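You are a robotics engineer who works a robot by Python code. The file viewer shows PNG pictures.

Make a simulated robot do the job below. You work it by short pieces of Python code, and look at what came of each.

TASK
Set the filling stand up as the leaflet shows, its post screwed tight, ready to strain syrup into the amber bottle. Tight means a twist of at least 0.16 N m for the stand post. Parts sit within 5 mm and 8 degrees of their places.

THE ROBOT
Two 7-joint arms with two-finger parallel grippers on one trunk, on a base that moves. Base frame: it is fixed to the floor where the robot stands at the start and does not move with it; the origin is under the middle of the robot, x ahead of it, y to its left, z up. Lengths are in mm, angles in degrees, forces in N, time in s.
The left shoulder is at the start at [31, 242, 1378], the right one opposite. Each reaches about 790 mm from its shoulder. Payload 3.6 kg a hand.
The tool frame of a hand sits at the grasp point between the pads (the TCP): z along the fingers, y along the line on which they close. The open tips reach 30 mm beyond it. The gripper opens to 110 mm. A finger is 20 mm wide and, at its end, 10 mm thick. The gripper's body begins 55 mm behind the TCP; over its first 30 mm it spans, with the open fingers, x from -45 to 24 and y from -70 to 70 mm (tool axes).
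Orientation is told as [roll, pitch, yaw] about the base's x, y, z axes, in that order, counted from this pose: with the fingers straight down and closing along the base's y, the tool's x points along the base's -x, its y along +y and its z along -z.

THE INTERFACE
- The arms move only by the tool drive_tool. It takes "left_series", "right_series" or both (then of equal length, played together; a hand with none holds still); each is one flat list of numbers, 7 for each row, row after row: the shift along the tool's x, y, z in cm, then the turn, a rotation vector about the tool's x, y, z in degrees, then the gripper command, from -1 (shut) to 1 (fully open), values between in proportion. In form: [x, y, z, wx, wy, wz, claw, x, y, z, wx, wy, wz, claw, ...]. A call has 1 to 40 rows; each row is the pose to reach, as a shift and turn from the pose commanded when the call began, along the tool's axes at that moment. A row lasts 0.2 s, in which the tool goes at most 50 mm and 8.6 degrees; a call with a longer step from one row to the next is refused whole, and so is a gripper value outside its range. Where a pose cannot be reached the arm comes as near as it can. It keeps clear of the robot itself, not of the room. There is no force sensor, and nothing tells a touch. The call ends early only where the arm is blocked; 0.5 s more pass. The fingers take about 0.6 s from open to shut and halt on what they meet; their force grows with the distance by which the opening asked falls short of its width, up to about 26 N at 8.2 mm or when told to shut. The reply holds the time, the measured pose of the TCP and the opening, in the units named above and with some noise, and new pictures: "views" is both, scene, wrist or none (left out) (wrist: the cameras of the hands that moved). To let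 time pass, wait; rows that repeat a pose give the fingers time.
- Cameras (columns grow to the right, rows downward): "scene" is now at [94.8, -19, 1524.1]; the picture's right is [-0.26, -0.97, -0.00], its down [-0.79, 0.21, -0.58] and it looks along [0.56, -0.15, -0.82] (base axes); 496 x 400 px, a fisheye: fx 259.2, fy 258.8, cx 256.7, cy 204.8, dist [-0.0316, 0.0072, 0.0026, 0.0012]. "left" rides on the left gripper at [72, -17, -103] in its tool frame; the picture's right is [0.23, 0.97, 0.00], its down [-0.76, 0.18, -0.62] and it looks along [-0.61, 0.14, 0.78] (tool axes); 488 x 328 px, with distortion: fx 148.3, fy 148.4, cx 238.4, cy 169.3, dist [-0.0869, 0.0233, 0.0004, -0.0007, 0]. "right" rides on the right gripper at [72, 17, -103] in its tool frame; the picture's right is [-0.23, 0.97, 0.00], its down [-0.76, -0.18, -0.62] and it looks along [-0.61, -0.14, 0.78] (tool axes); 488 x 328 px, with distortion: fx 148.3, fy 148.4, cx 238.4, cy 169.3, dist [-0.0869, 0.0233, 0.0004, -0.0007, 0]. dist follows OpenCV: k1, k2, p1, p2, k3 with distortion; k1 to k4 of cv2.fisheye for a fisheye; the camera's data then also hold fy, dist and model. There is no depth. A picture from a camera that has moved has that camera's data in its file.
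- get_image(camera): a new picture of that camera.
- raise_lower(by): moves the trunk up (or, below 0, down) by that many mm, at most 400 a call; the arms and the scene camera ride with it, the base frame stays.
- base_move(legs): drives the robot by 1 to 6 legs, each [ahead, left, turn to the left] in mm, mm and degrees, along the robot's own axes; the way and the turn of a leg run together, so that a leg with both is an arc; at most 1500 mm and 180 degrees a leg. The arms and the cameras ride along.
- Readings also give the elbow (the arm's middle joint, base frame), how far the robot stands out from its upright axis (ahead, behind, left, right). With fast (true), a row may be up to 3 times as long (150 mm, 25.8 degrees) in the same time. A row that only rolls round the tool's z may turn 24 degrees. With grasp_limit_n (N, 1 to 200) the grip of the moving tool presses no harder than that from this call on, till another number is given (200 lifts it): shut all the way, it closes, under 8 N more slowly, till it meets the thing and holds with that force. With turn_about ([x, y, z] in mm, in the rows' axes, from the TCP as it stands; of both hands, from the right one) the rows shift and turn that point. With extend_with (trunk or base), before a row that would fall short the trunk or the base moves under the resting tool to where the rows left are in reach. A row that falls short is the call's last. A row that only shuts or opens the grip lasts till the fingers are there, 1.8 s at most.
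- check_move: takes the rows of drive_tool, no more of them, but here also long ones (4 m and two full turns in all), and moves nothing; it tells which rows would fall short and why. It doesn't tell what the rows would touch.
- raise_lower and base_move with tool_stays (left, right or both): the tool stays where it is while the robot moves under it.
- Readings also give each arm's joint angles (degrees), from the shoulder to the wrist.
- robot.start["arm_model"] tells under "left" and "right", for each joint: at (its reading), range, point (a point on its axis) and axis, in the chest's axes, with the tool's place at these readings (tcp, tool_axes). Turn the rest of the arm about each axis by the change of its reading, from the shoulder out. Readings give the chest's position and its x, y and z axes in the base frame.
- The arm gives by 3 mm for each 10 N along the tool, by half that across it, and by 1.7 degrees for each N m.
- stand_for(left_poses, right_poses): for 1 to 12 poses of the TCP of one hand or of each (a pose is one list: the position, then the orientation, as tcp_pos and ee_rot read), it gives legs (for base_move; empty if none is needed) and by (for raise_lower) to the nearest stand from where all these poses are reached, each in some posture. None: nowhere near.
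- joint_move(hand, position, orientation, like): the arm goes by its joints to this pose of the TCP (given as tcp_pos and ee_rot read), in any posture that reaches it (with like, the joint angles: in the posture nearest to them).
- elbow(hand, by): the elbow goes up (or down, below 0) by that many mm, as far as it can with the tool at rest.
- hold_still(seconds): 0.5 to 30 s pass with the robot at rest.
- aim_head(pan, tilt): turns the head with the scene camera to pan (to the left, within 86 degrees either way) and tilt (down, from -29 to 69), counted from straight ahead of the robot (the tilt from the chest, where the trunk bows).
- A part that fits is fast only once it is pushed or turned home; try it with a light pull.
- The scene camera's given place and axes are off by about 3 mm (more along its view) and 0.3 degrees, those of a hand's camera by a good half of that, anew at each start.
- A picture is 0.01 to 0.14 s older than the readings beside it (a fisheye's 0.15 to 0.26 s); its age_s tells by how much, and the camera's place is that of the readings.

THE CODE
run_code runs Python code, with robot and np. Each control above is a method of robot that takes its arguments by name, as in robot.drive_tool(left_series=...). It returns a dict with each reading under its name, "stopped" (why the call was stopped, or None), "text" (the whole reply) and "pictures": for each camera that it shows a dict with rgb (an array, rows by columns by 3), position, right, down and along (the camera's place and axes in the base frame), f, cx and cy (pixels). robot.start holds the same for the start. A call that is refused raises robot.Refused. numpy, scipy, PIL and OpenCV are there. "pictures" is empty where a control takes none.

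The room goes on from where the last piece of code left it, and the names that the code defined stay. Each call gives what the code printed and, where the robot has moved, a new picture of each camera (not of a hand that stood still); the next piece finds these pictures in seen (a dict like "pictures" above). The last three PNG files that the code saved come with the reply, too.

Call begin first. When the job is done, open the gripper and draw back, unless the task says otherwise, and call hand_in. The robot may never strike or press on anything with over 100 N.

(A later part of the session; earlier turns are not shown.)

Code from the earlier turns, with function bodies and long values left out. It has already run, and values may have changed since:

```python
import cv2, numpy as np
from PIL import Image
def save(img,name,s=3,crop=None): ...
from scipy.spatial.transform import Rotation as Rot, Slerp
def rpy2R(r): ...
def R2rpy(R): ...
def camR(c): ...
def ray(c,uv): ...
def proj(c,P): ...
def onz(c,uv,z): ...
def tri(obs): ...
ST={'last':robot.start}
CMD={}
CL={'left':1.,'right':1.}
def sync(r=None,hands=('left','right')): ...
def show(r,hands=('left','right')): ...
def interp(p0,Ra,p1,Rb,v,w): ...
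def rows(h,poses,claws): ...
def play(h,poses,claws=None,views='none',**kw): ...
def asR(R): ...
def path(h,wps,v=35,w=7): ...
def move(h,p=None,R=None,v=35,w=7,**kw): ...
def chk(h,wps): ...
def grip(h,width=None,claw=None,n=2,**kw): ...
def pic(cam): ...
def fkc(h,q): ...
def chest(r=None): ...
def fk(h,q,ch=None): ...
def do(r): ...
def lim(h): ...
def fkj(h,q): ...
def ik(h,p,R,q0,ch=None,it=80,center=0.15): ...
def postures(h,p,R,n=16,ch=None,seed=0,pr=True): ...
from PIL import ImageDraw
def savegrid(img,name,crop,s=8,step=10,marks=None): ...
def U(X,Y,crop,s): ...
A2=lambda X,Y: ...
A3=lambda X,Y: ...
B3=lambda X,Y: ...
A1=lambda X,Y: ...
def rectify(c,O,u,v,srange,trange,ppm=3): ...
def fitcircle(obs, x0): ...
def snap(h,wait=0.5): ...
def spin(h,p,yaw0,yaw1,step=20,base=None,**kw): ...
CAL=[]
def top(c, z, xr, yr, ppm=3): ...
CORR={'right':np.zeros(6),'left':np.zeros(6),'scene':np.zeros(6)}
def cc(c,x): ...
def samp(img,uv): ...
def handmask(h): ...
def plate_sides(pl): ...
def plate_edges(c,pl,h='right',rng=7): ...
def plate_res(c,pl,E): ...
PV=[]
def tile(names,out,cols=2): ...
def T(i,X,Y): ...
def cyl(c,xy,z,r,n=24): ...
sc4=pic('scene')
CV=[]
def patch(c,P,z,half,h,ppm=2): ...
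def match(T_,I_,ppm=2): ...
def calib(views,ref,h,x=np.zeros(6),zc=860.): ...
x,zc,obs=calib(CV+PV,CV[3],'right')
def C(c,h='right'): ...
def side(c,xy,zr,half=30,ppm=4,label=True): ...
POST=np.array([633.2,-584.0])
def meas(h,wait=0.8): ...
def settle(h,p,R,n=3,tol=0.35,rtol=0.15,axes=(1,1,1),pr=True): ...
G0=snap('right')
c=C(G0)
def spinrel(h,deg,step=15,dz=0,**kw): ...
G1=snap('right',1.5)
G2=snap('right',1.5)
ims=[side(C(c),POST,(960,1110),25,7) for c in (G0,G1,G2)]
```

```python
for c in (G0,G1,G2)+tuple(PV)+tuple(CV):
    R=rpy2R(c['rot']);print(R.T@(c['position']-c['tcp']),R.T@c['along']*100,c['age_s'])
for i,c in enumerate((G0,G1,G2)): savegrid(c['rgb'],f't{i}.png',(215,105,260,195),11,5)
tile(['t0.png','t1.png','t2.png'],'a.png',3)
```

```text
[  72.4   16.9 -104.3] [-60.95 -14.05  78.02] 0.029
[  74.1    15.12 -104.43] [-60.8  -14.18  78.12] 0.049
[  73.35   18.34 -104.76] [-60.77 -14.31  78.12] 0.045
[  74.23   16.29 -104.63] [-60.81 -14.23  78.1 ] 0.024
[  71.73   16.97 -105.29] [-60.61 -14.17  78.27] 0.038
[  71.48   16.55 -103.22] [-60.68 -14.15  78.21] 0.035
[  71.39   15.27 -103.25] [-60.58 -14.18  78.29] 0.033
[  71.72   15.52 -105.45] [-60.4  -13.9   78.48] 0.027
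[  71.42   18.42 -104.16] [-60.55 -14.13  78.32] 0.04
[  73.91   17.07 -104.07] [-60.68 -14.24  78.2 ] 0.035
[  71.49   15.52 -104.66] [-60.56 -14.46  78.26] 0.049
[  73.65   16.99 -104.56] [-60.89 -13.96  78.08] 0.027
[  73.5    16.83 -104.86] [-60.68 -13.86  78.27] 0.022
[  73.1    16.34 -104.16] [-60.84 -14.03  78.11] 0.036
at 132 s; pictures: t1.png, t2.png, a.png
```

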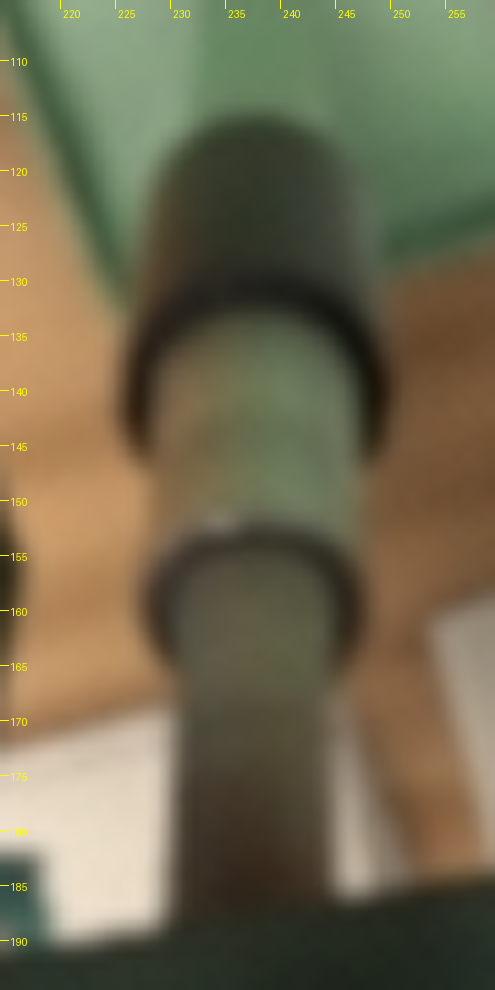

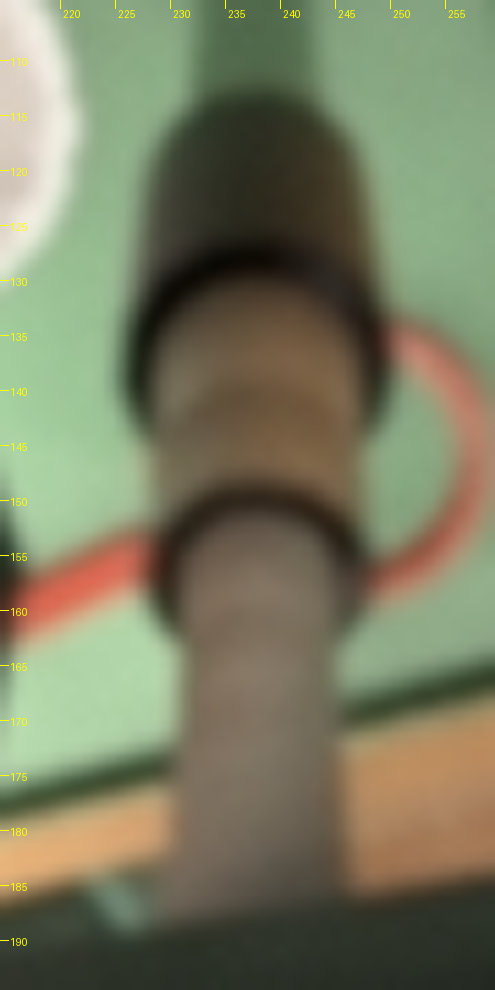

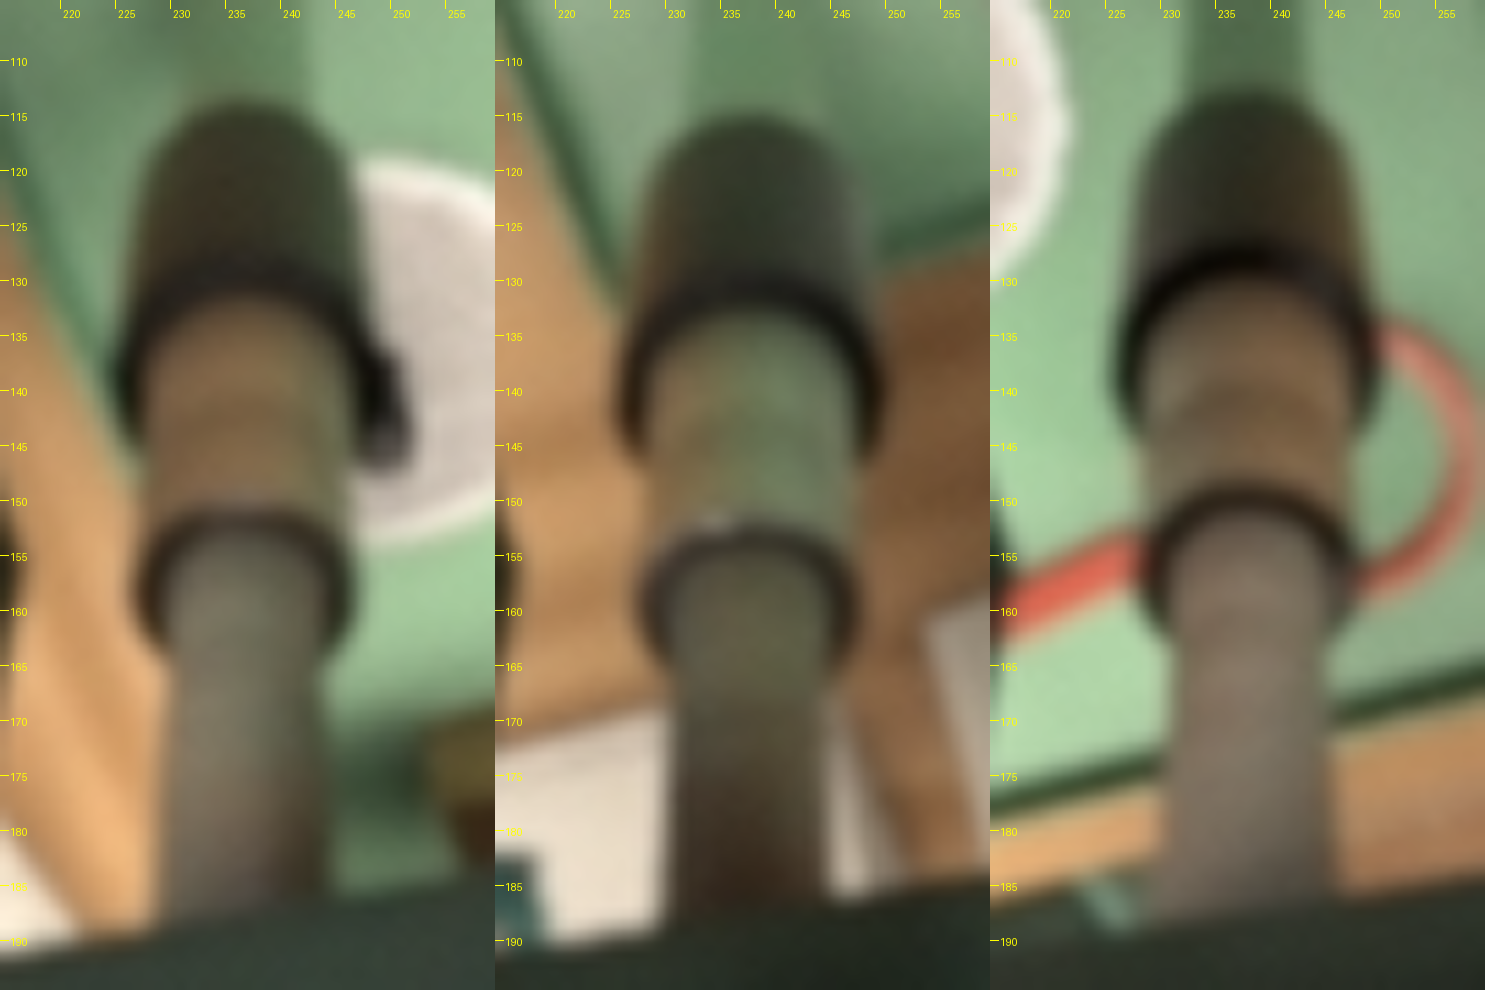

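```python
def shift(h,d,v=10,**kw):
    p,R=CMD[h];return move(h,p+np.array(d,float),None,v=v,**kw)
spinrel('right',-90);shift('right',(1.25,-0.3,0))
G3=snap('right',1.5);print(G3['tcp'],G3['rot'])
grip('right',26,n=3)
r=grip('right',claw=-1,n=1,grasp_limit_n=5);r=robot.hold_still(seconds=1.5);show(r,('right',))
G4=snap('right',.5)
r=grip('right',claw=-1,n=3,grasp_limit_n=200);r=robot.hold_still(seconds=1);show(r,('right',))
G5=snap('right',.5)
for i,c in enumerate((G3,G4,G5)): savegrid(c['rgb'],f't{i}.png',(215,90,260,195),10,5)
tile(['t0.png','t1.png','t2.png'],'a.png',3)
import os
for i in range(4):
    if os.path.exists(f't{i}.png'): os.remove(f't{i}.png')
```

```text
[ 635.8 -584.2 1055.6] [ 0.  -0.1 90. ]
right [635.7, -583.9, 1055.2] [0.1, -0.2, 90.0] w 18.7 q [83.1, 37.4, -102.1, 55.2, 119.2, -85.3, -47.4] el [362.7, -641.0, 1333.7]
t 140.1 stopped None
right [635.1, -582.7, 1056.1] [0.0, -0.1, 90.0] w 18.3 q [83.1, 37.5, -102.1, 55.5, 119.1, -85.2, -47.2] el [363.3, -641.0, 1333.5]
t 142.2 stopped None
at 143 s; pictures: scene, right, a.png
```

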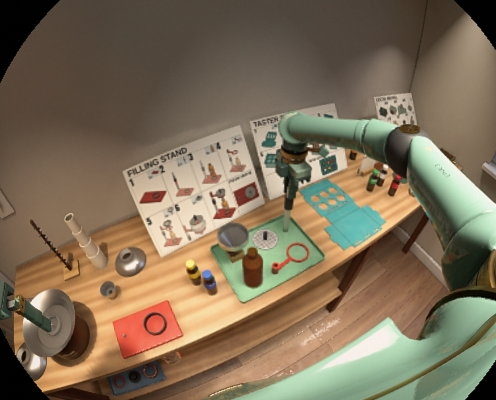

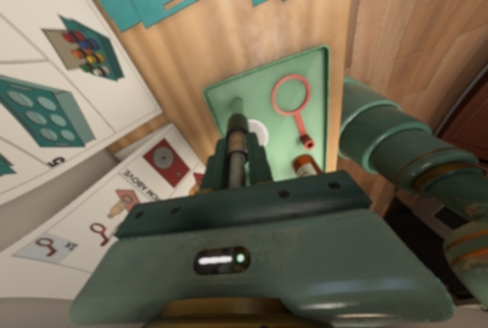

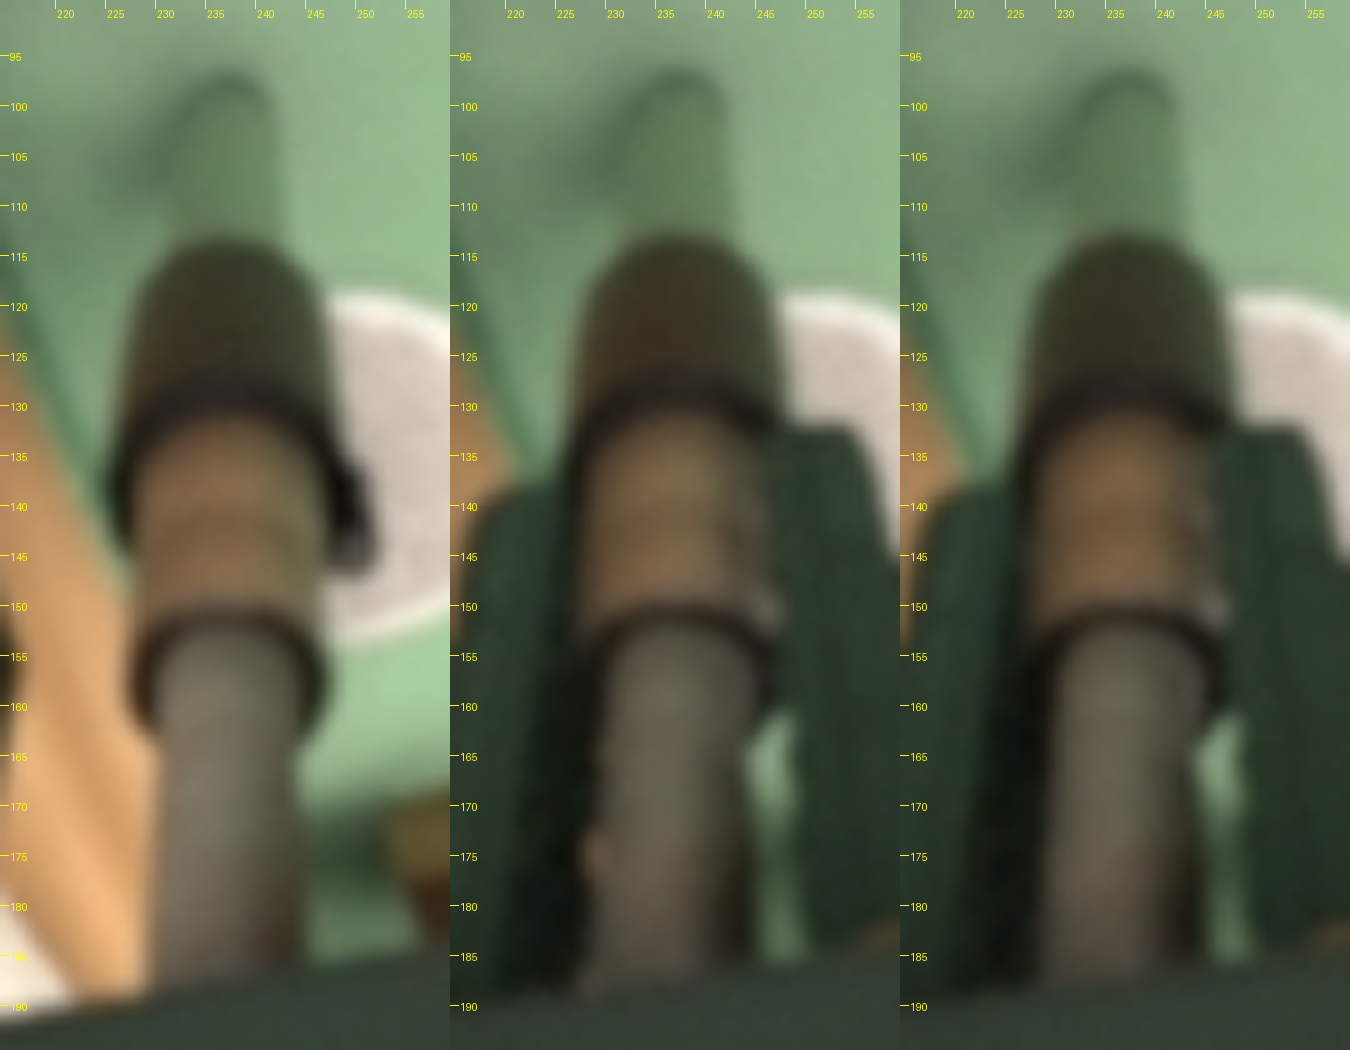

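```python
for p in [(634,-584,1150),(560,-560,1240),(480,-300,1240)]: print(ik('right',p,(0,0,90),ST['last']['right_joint angles']))
p,R=CMD['right']
r=shift('right',(0,0,30),v=8)
r=play('right',path('right',[((634,-584,1160),None),((560,-570,1240),None),((480,-330,1240),None)],v=25));show(r,('right',))
G6=snap('right',1)
savegrid(G6['rgb'],'a.png',(215,90,260,195),8,5)
```

```text
(array([  80.6 ,   40.78,  -76.37,   61.94,  116.04, -111.73,  -33.45]), np.float64(3.0435286772903547e-13), np.float64(47.95985581586807), array([ 353.59, -656.21, 1337.34]))
(array([  98.84,   53.16,  -91.26,   89.15,  132.89, -116.01,  -15.08]), np.float64(1.7145930068995775e-13), np.float64(31.10857393622942), array([ 311.28, -706.16, 1405.18]))
(array([ 102.6 ,   24.4 ,  -94.  ,  103.07,  133.86, -107.09,   22.4 ]), np.float64(2.474224088839196e-13), np.float64(30.135323437676988), array([ 393.37, -576.2 , 1433.62]))
right [479.6, -327.9, 1240.2] [0.1, -0.1, 89.9] w 18.3 q [113.8, 27.7, -106.9, 106.1, 135.7, -94.5, 12.4] el [376.2, -593.9, 1476.7]
t 148.5 stopped None
at 149 s; pictures: scene, right, a.png
```

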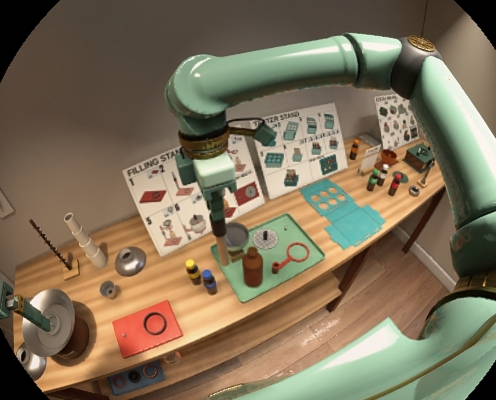

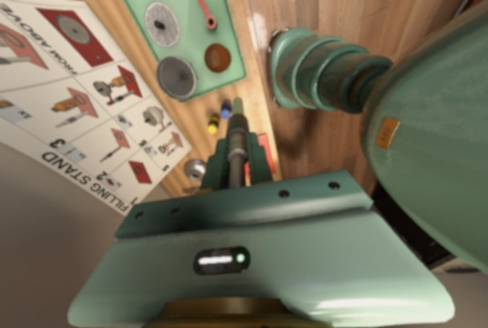

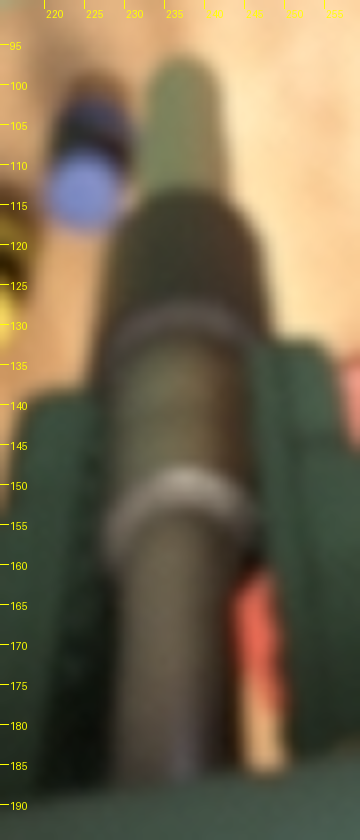

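```python
r=do(robot.base_move(legs=[[0,190,0]]));print(r['robot x, y, heading'])
r=do(robot.aim_head(pan=0,tilt=50))
r=play('right',path('right',[((462,-20,1200),(0,0,90)),((462,0,1130),None)],v=25));show(r,('right',))
ims=[top(C(c),875,(440,485),(-25,25),7) for c in CAL]
H1=snap('right',1.5)
ims.append(top(C(H1),875,(440,485),(-25,25),7))
Image.fromarray(np.vstack([np.hstack(ims[:3]),np.hstack(ims[3:])])).save('a.png')
STUD=np.array([462,1.])
def obs_pose(az,dist=70,z=955,pitch=-60):
    a=np.radians(az);return np.r_[STUD-dist*np.array([np.cos(a),np.sin(a)]),z],rpy2R([0,pitch,az])
for az in (-55,-40,0,25):
    p,R=obs_pose(az);print(az,p,ik('left',p,R,r['left_joint angles']))
```

```text
left [361.9, 261.9, 1237.8] [0.0, 0.1, 0.1] w 110.1 q [90.9, 76.3, -76.9, 137.7, 141.1, -121.9, 104.0] el [202.8, 497.0, 1386.8]
right [479.0, -135.9, 1241.3] [0.1, 0.0, 90.0] w 18.3 q [113.8, 27.7, -106.9, 106.2, 135.7, -94.5, 12.3] el [373.2, -402.8, 1480.4]
t 151.8 stopped None
[71.6, -40.4, 0.3]
left [360.5, 259.7, 1238.4] [0.0, 0.0, 0.1] w 110.1 q [90.9, 76.3, -76.9, 137.7, 141.1, -121.9, 104.0] el [200.4, 498.3, 1381.0]
right [478.6, -137.3, 1241.8] [0.1, 0.0, 90.0] w 18.3 q [113.8, 27.7, -106.9, 106.1, 135.7, -94.5, 12.3] el [374.8, -402.5, 1478.8]
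t 153.0 stopped None
right [464.4, 1.7, 1129.6] [0.1, 0.0, 90.0] w 18.3 q [99.8, 2.7, -109.5, 90.8, 122.5, -84.1, 19.7] el [413.9, -269.4, 1410.2]
t 155.2 stopped None
-55 [421.85  58.34 955.  ] (array([ 25.84,  49.42, -76.26, 108.29,   0.09, -13.8 ,  47.68]), np.float64(3.559754250006114e-13), np.float64(35.70858203665914), array([ 197.39,  419.12, 1175.66]))
-40 [408.38  46.   955.  ] (array([ 17.21,  44.85, -73.13, 113.49, -18.13, -35.59,  75.51]), np.float64(1.7844702111120466e-13), np.float64(30.51483305739201), array([ 171.83,  400.77, 1147.86]))
0 [392.   1. 955.] (array([  4.49,  17.95, -69.17, 106.96, -23.83, -87.21, 104.21]), np.float64(7.377368650536981e-14), np.float64(37.036455773490744), array([ 124.74,  270.63, 1073.46]))
25 [398.56 -28.58 955.  ] (array([  -1.12,   -4.88,  -58.59,   89.37,  -32.58, -102.85,  116.94]), np.float64(1.2111134294700141e-13), np.float64(18.121153402881127), array([  99.8 ,  149.  , 1068.73]))
at 157 s; pictures: scene, right, left, a.png
```

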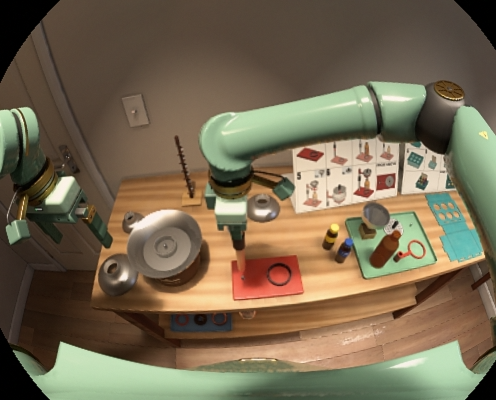

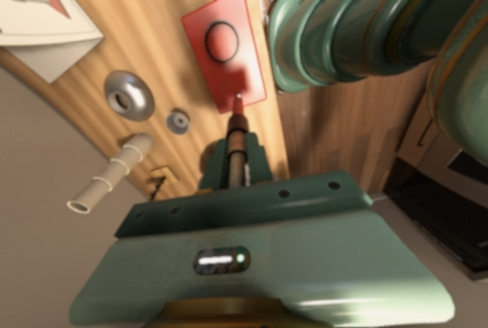

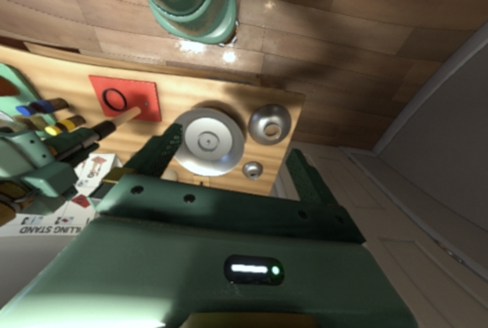

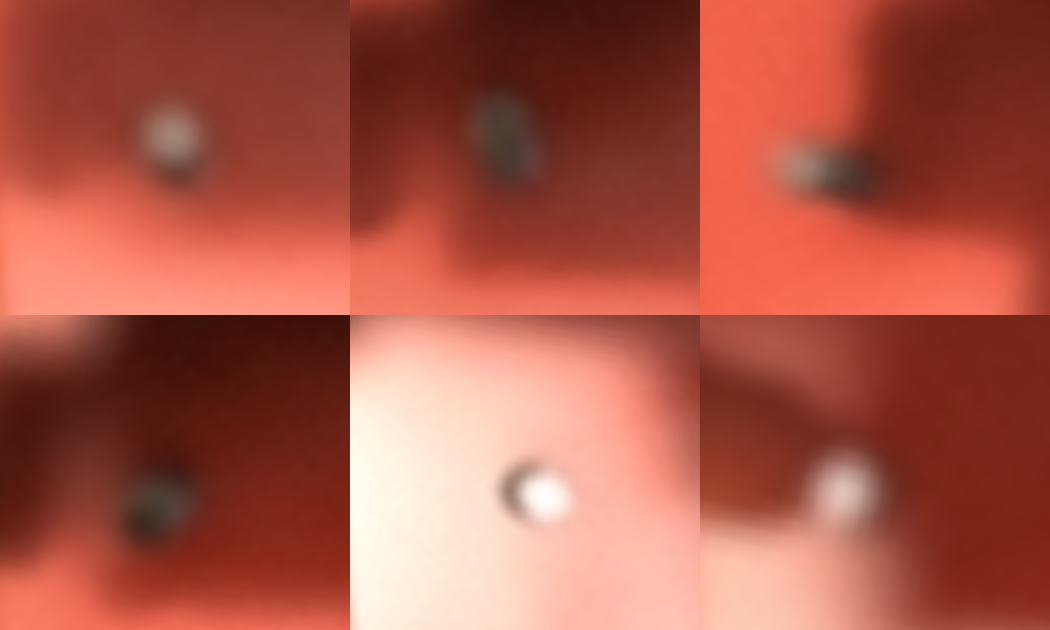

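```python
STUD=np.array([461,2.])
def ikpath(h,ps,q=None):
    q=ST['last'][h+'_joint angles'] if q is None else q;mm=999;me=0
    for p,R in ps:
        q,e,m,el=ik(h,p,R,q,it=25);mm=min(mm,m);me=max(me,e)
    print('end q',np.round(q),'min margin',round(mm),'max err',round(me,1),'elbow',np.round(el))
p,R=obs_pose(-25,90,950)
wp=[((340,200,1150),(0,-30,-20)),((330,110,1040),R),((340,60,965),R),(p,R)]
ikpath('left',path('left',wp));chk('left',wp)
r=play('left',path('left',wp,v=28));show(r)
O1=snap('left',1.5);save(O1['rgb'],'a.png',3)
```

```text
end q [  2.  37. -65. 116. -26. -52.  83.] min margin 0 max err 144.9 elbow [ 113.  366. 1112.]
left hand would fall short: row 1, 2, 3, 4, 5, 6 (row 1: joint 4 at its end (1 is at the shoulder); short by 31.0 mm and 10.0 degrees; another posture of the arm reaches the last pose; with extend_with the robot looks for a place from which the rows are in reach)
!! None err 341.08147452723625 clock: 157.8
left_tcp_pos: [357.1, 247.9, 1219.5]
left_ee_rot: [-0.9, -6.5, -4.1]
left_width: 110.1
left_joint angles: [85.4, 78.4, -75.3, 143.9, 127.7, -112.5, 97.8]
left_elbow: [192.2, 503.0, 1374.2]
left hand out of reach, approached as far as the arm can: row 2 (row 2: joint 4 at its end (1 is at the shoulder); short by 13.0 mm and 4.0 degrees)
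right_tcp_pos: [462.8, 1.0, 1131.3]
right_ee_rot:
left [357.1, 247.9, 1219.5] [-0.9, -6.5, -4.1] w 110.1 q [85.4, 78.4, -75.3, 143.9, 127.7, -112.5, 97.8] el [192.2, 503.0, 1374.2]
right [462.8, 1.0, 1131.3] [0.1, 0.0, 90.0] w 18.3 q [99.8, 2.8, -109.5, 90.9, 122.5, -84.1, 19.8] el [413.5, -271.6, 1413.8]
t 157.8 stopped None
at 159 s; pictures: scene, left, a.png
```

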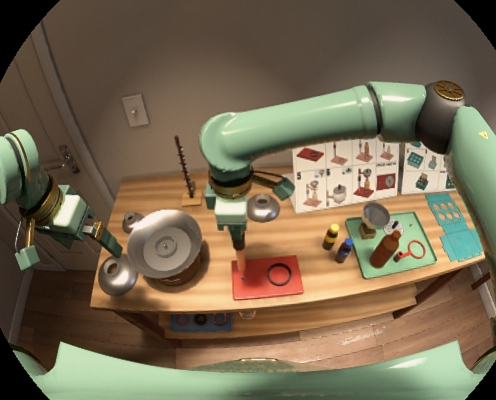

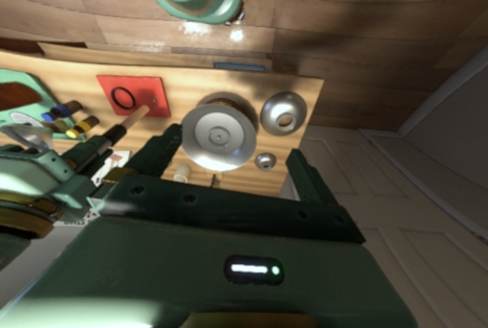

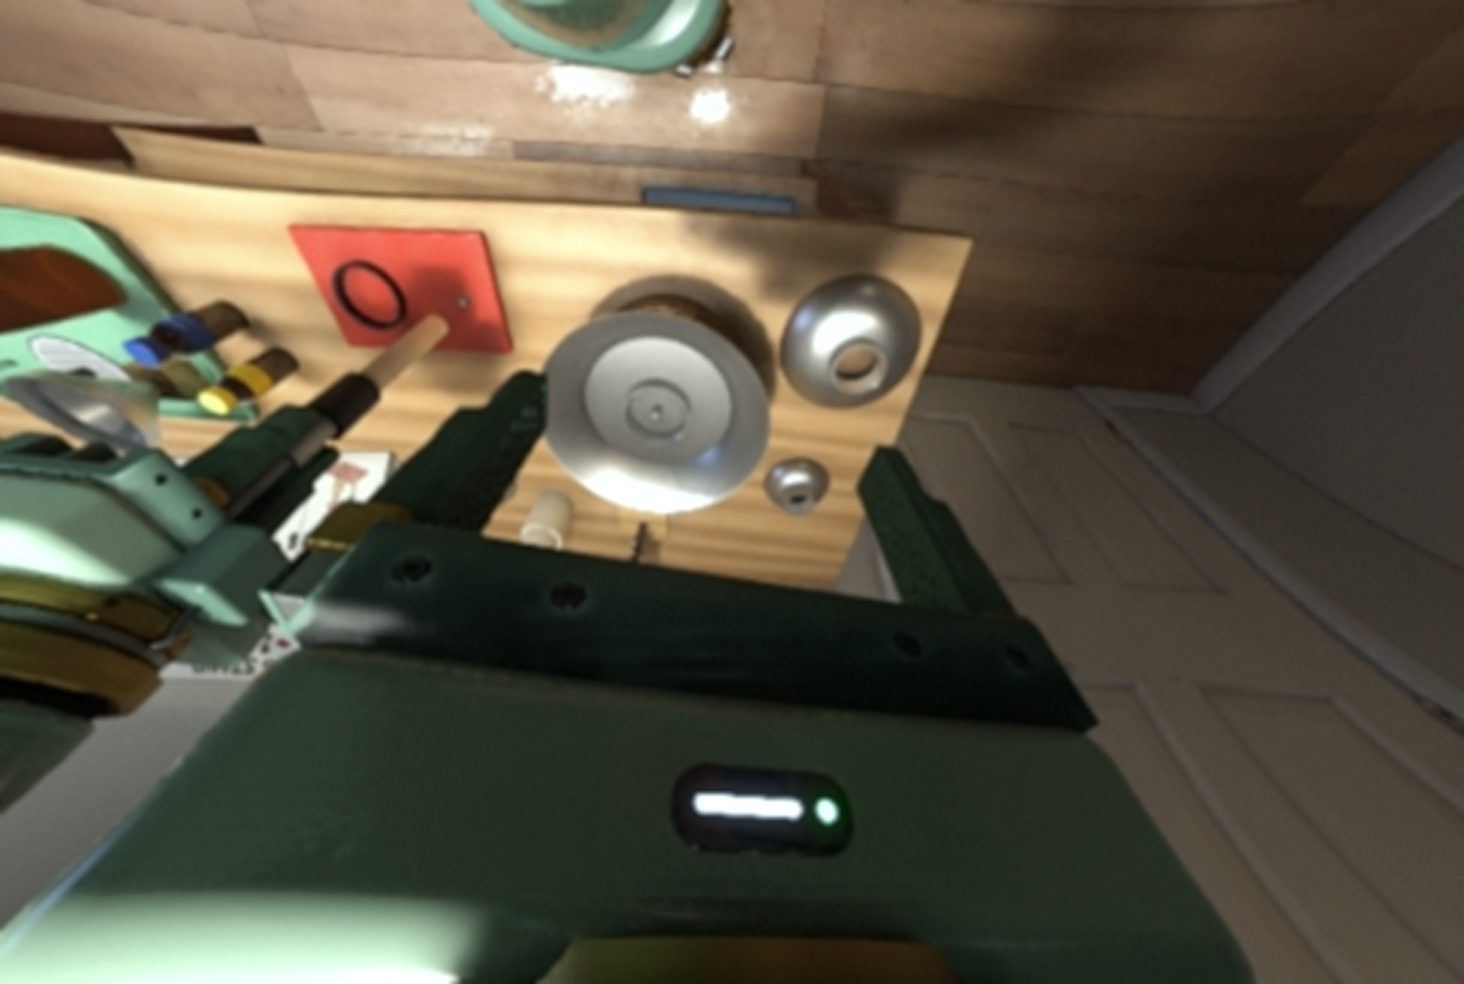

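```python
def go(h,wps,v=30,w=7,**kw):
    ps=path(h,wps,60,12)[:40]
    t=robot.check_move(**{h+'_series':rows(h,ps,[CL[h]]*len(ps))})['text']
    if 'every row is in reach' not in t: raise RuntimeError(t)
    return play(h,path(h,wps,v,w),**kw)
wp=[((370,240,1200),(0,0,0)),((355,225,1070),(0,0,-10)),((335,130,985),(0,-12,-25)),((345,70,955),(0,-40,-25)),(p,R)]
ikpath('left',path('left',wp))
r=go('left',wp);show(r)
O1=snap('left',1.5);save(O1['rgb'],'a.png',3)
```

```text
end q [  3.  37. -66. 116. -26. -53.  84.] min margin 3 max err 0.0 elbow [ 118.  367. 1113.]
left [377.6, 39.6, 950.8] [-0.6, -60.1, -24.7] w 110.1 q [28.4, 40.3, -96.4, 116.2, -21.0, -70.4, 110.4] el [211.9, 382.8, 1144.8]
right [463.1, 0.8, 1131.3] [0.1, 0.0, 90.0] w 18.3 q [99.8, 2.8, -109.5, 90.9, 122.5, -84.1, 19.7] el [413.5, -271.6, 1413.8]
t 163.6 stopped None
at 165 s; pictures: scene, left, a.png
```

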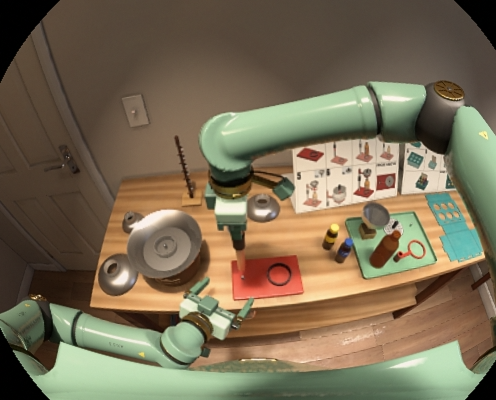

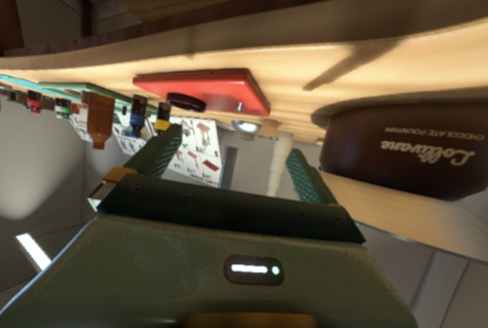

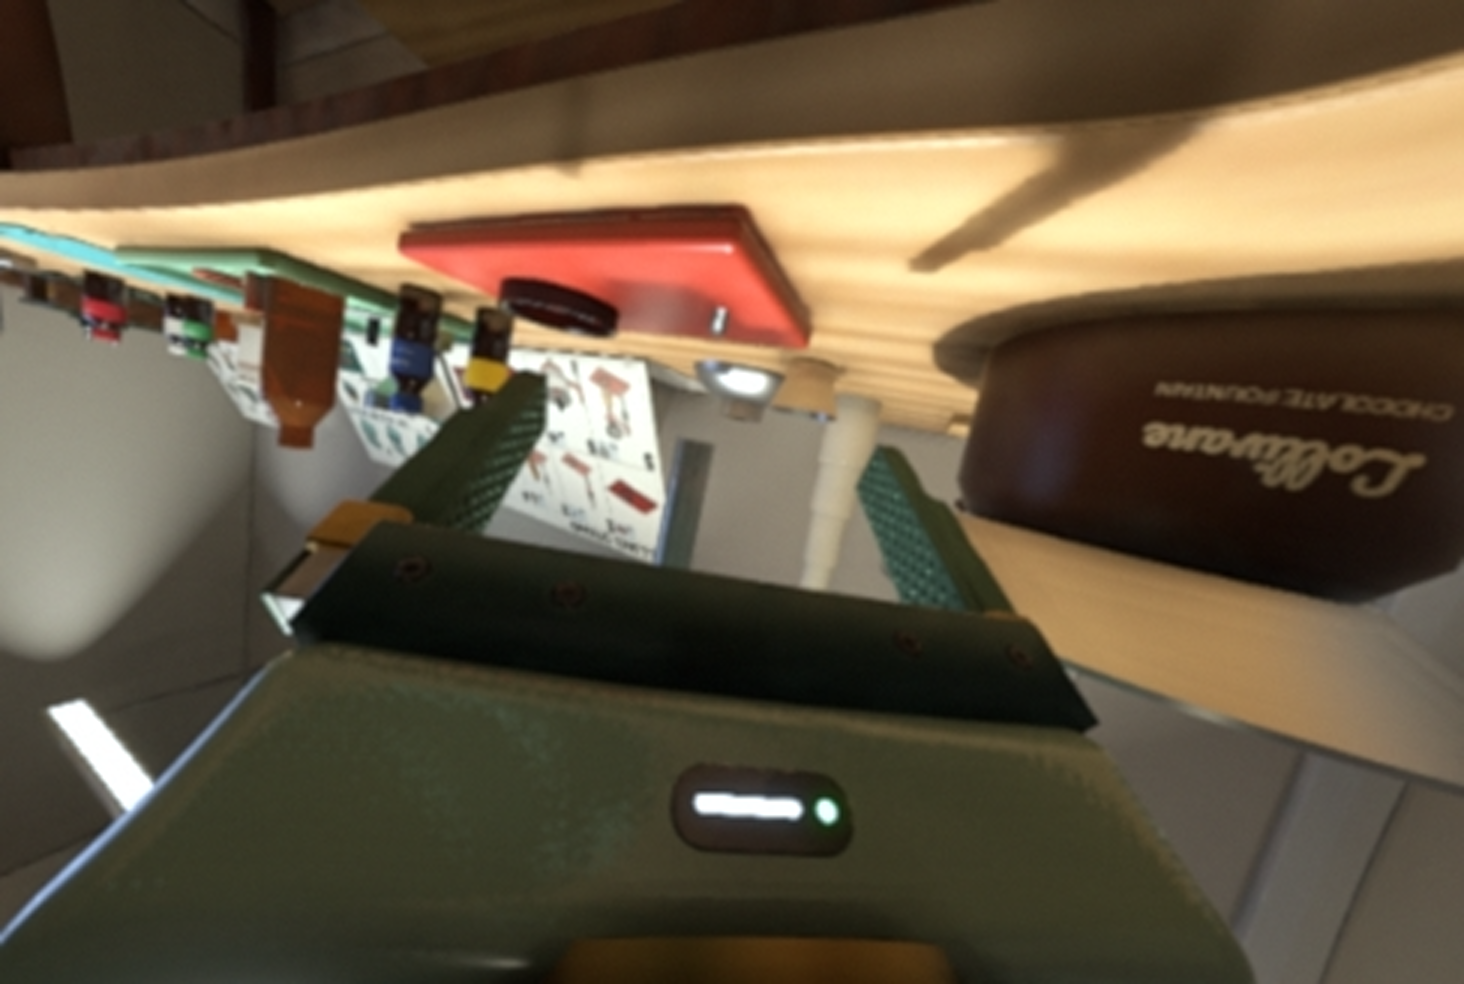

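```python
r=shift('right',(0,0,-32),v=10)
p,R=obs_pose(-20,60,945);r=go('left',[(p,R)],v=15);show(r)
O2=snap('left',2)
def vlines(im,ss,half,ppm):
    for s in ss: im[::8,int(round((half+s)*ppm))]=(0,255,255)
    return im
ims=[vlines(side(C(c,'left'),STUD,(860,960),30,10),(-9,0,9),30,10) for c in (O1,O2)]
Image.fromarray(np.hstack(ims)).save('a.png')
```

```text
left [405.0, 22.7, 945.9] [-0.3, -59.9, -19.6] w 110.1 q [27.3, 34.3, -92.1, 111.3, -16.6, -74.2, 110.1] el [218.1, 353.0, 1129.5]
right [462.9, 0.7, 1098.5] [0.1, 0.0, 90.0] w 18.3 q [95.9, 2.1, -111.2, 89.6, 118.1, -81.8, 19.3] el [416.3, -262.7, 1391.2]
t 167.4 stopped None
at 169 s; pictures: scene, right, left, a.png
```

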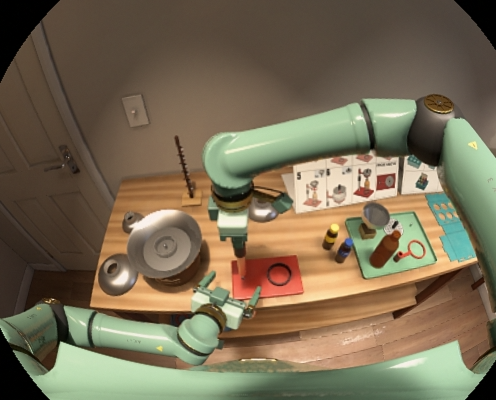

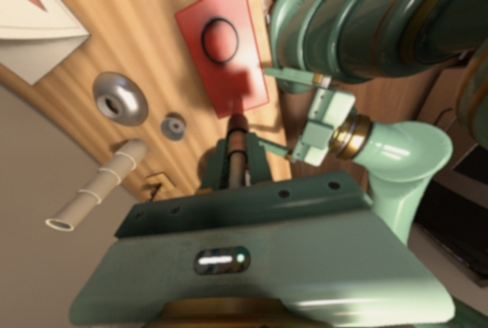

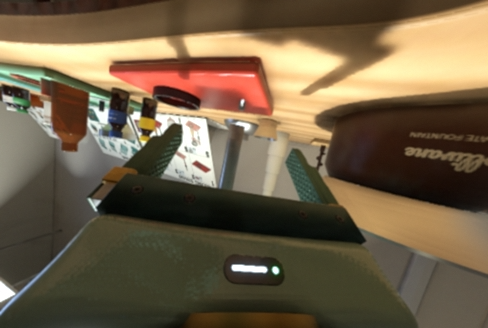

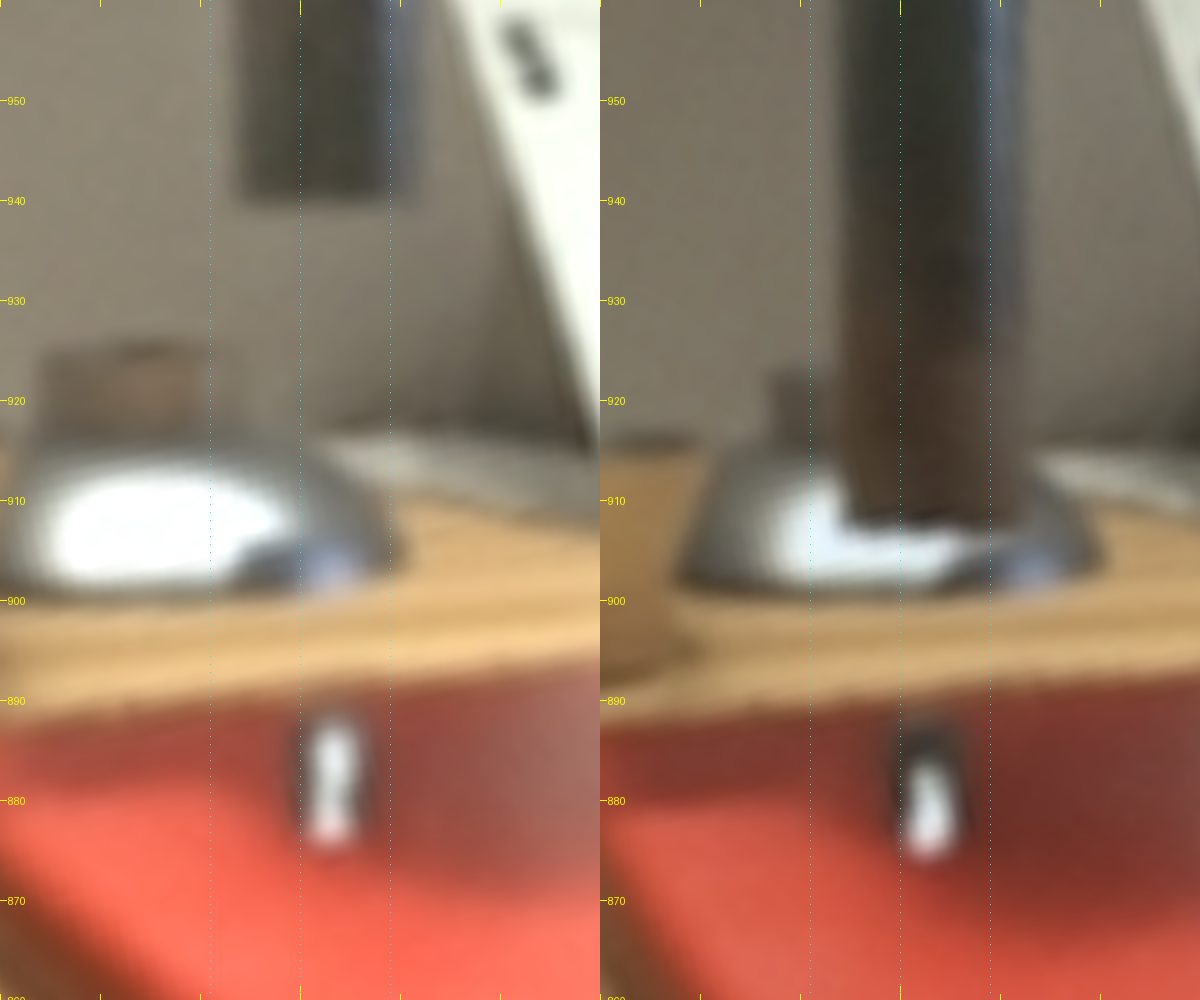

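```python
r=shift('right',(0,0,-13),v=5)
O3=snap('left',2)
wp=[obs_pose(a,65,950) for a in (-5,15,35)]
ikpath('left',path('left',wp))
r=go('left',wp,v=15,w=5);show(r)
O4=snap('left',2)
ims=[vlines(side(C(c,'left'),STUD,(865,935),25,13),(-9,0,9),25,13) for c in (O3,O4)]
Image.fromarray(np.hstack(ims)).save('a.png')
```

```text
end q [  -2.  -15.  -51.   79.  -39. -105.  123.] min margin 8 max err 0.0 elbow [ 101.  100. 1083.]
left [407.2, -36.0, 950.4] [0.3, -59.8, 35.1] w 110.1 q [17.3, -5.2, -75.6, 79.6, 6.7, -135.5, 152.3] el [190.5, 143.8, 1083.4]
right [462.2, 0.2, 1085.4] [0.1, -0.1, 90.0] w 18.3 q [94.3, 1.8, -111.8, 88.8, 116.4, -80.8, 19.0] el [416.8, -264.2, 1380.5]
t 175.5 stopped None
at 177 s; pictures: scene, right, left, a.png
```

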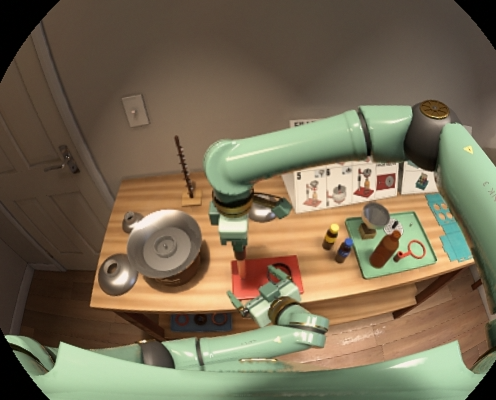

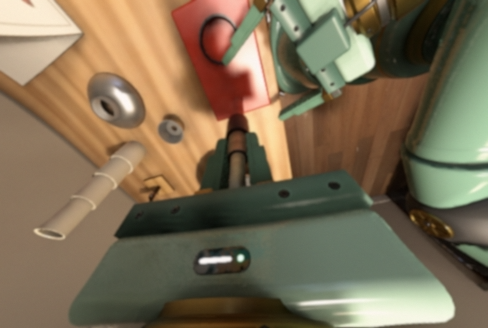

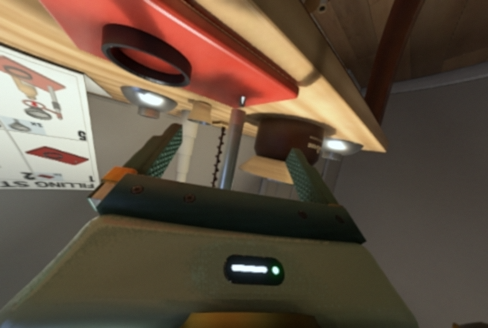

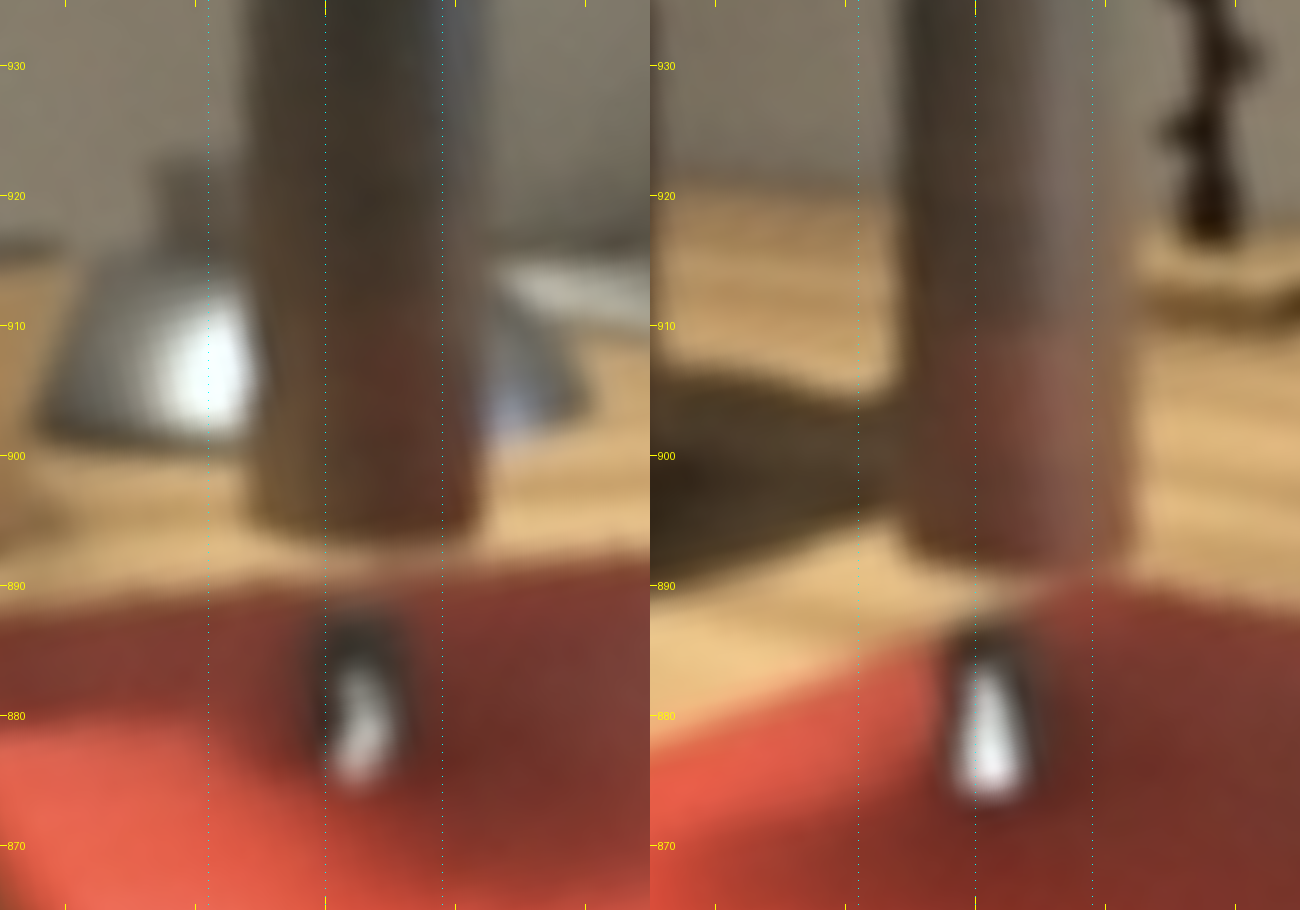

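```python
r=shift('right',(-2,1.2,0),v=5)
W=[snap('left',2)]
for i in range(2):
    r=spinrel('right',88);show(r,('right',));W.append(snap('left',2))
def strip(cs,zr=(868,912),half=16,ppm=14,h='left',ss=(-9,0,9)):
    return np.hstack([vlines(side(C(c,h),STUD,zr,half,ppm),ss,half,ppm) for c in cs])
def fixed(c,ref):
    d=dict(ref);d['rgb']=c['rgb'];return d
Image.fromarray(strip([fixed(c,O4) for c in W])).save('a.png')
```

```text
right [460.3, 2.4, 1084.6] [0.1, 0.1, 178.0] w 18.3 q [85.4, 4.4, -101.1, 89.3, 111.7, -93.8, -63.6] el [412.0, -278.8, 1336.9]
t 181.8 stopped None
right [458.7, 2.1, 1084.8] [-0.1, 0.0, -94.0] w 18.3 q [76.8, 5.2, -91.2, 89.1, 108.7, -105.7, -148.0] el [405.8, -280.9, 1297.7]
t 185.4 stopped None
at 187 s; pictures: scene, right, a.png
```

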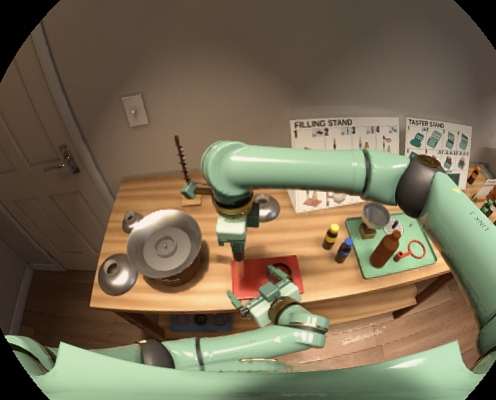

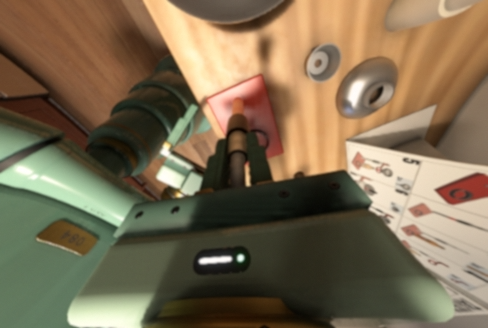

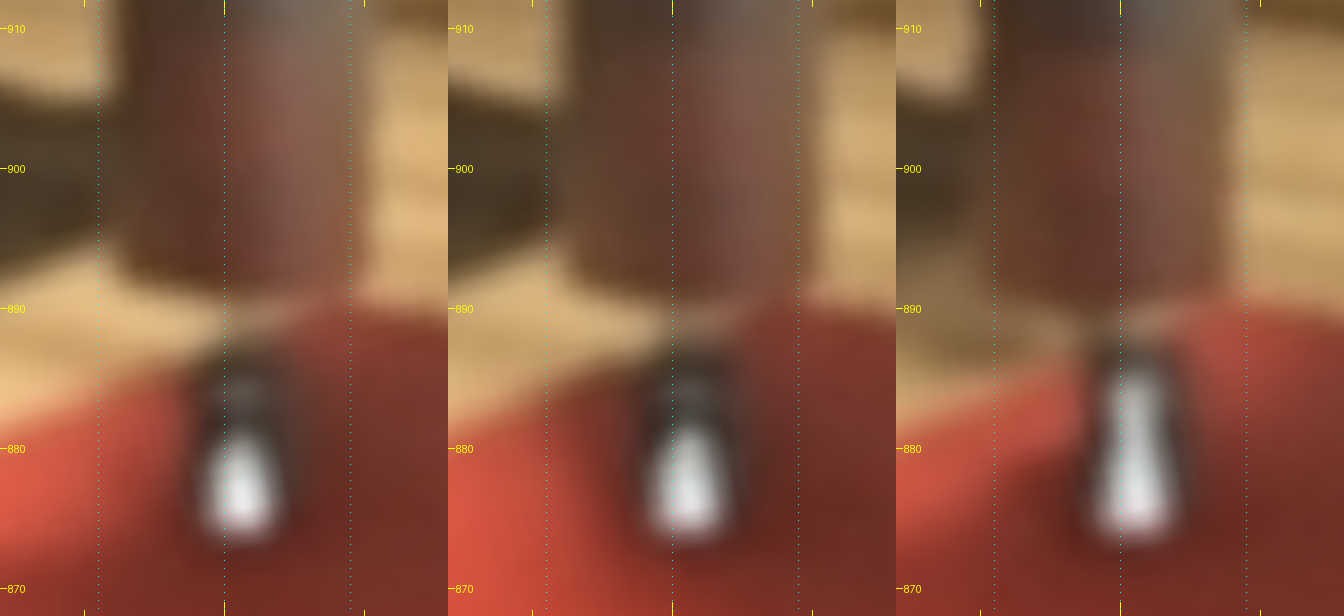

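```python
wpB=[obs_pose(a,65,950) for a in (15,-5,-25)];wpA=[obs_pose(a,65,950) for a in (-5,15,35)]
r=go('left',wpB,v=15,w=5);V1=snap('left',2)
def vdir(c,xy=None):
    xy=STUD if xy is None else xy
    d=np.array(xy)-c['position'][:2];d/=np.linalg.norm(d);return np.array([d[1],-d[0]])
print(vdir(V1),vdir(O4))
Image.fromarray(strip([V1,W[2]],half=20,ppm=16)).save('a.png')
```

```text
[-0.35 -0.94] [ 0.64 -0.77]
at 192 s; pictures: scene, left, a.png
```

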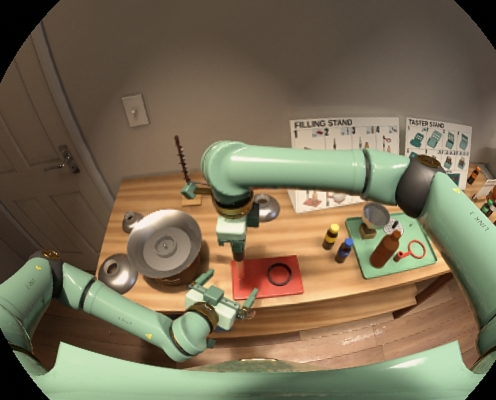

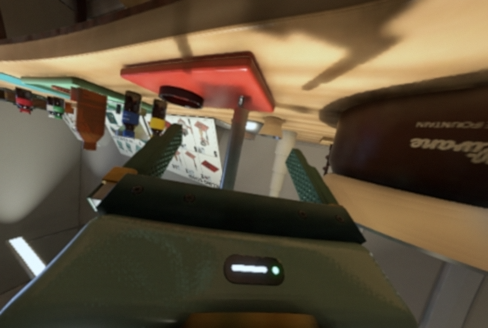

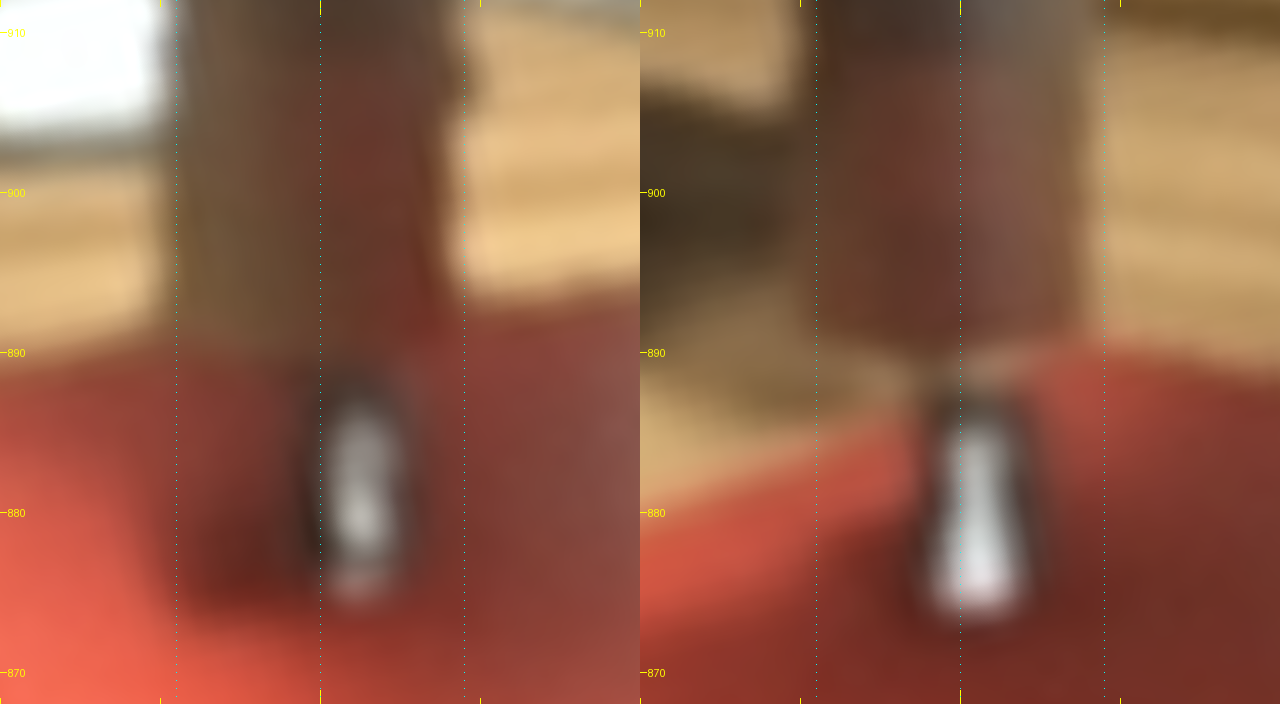

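```python
p,R=CMD['right']
r=play('right',[(p+[-0.6,-1.7,0],Rot.from_euler('x',-0.42,degrees=True).as_matrix()@R)])
V2=snap('left',2);pm,_=meas('right',.5);print(pm,CMD['right'][0])
Image.fromarray(strip([fixed(V2,V1)],half=20,ppm=16)).save('a.png')
```

```text
[ 461.4    0.2 1083.3] [ 459.4   -0.5 1085. ]
at 196 s; pictures: scene, a.png
```

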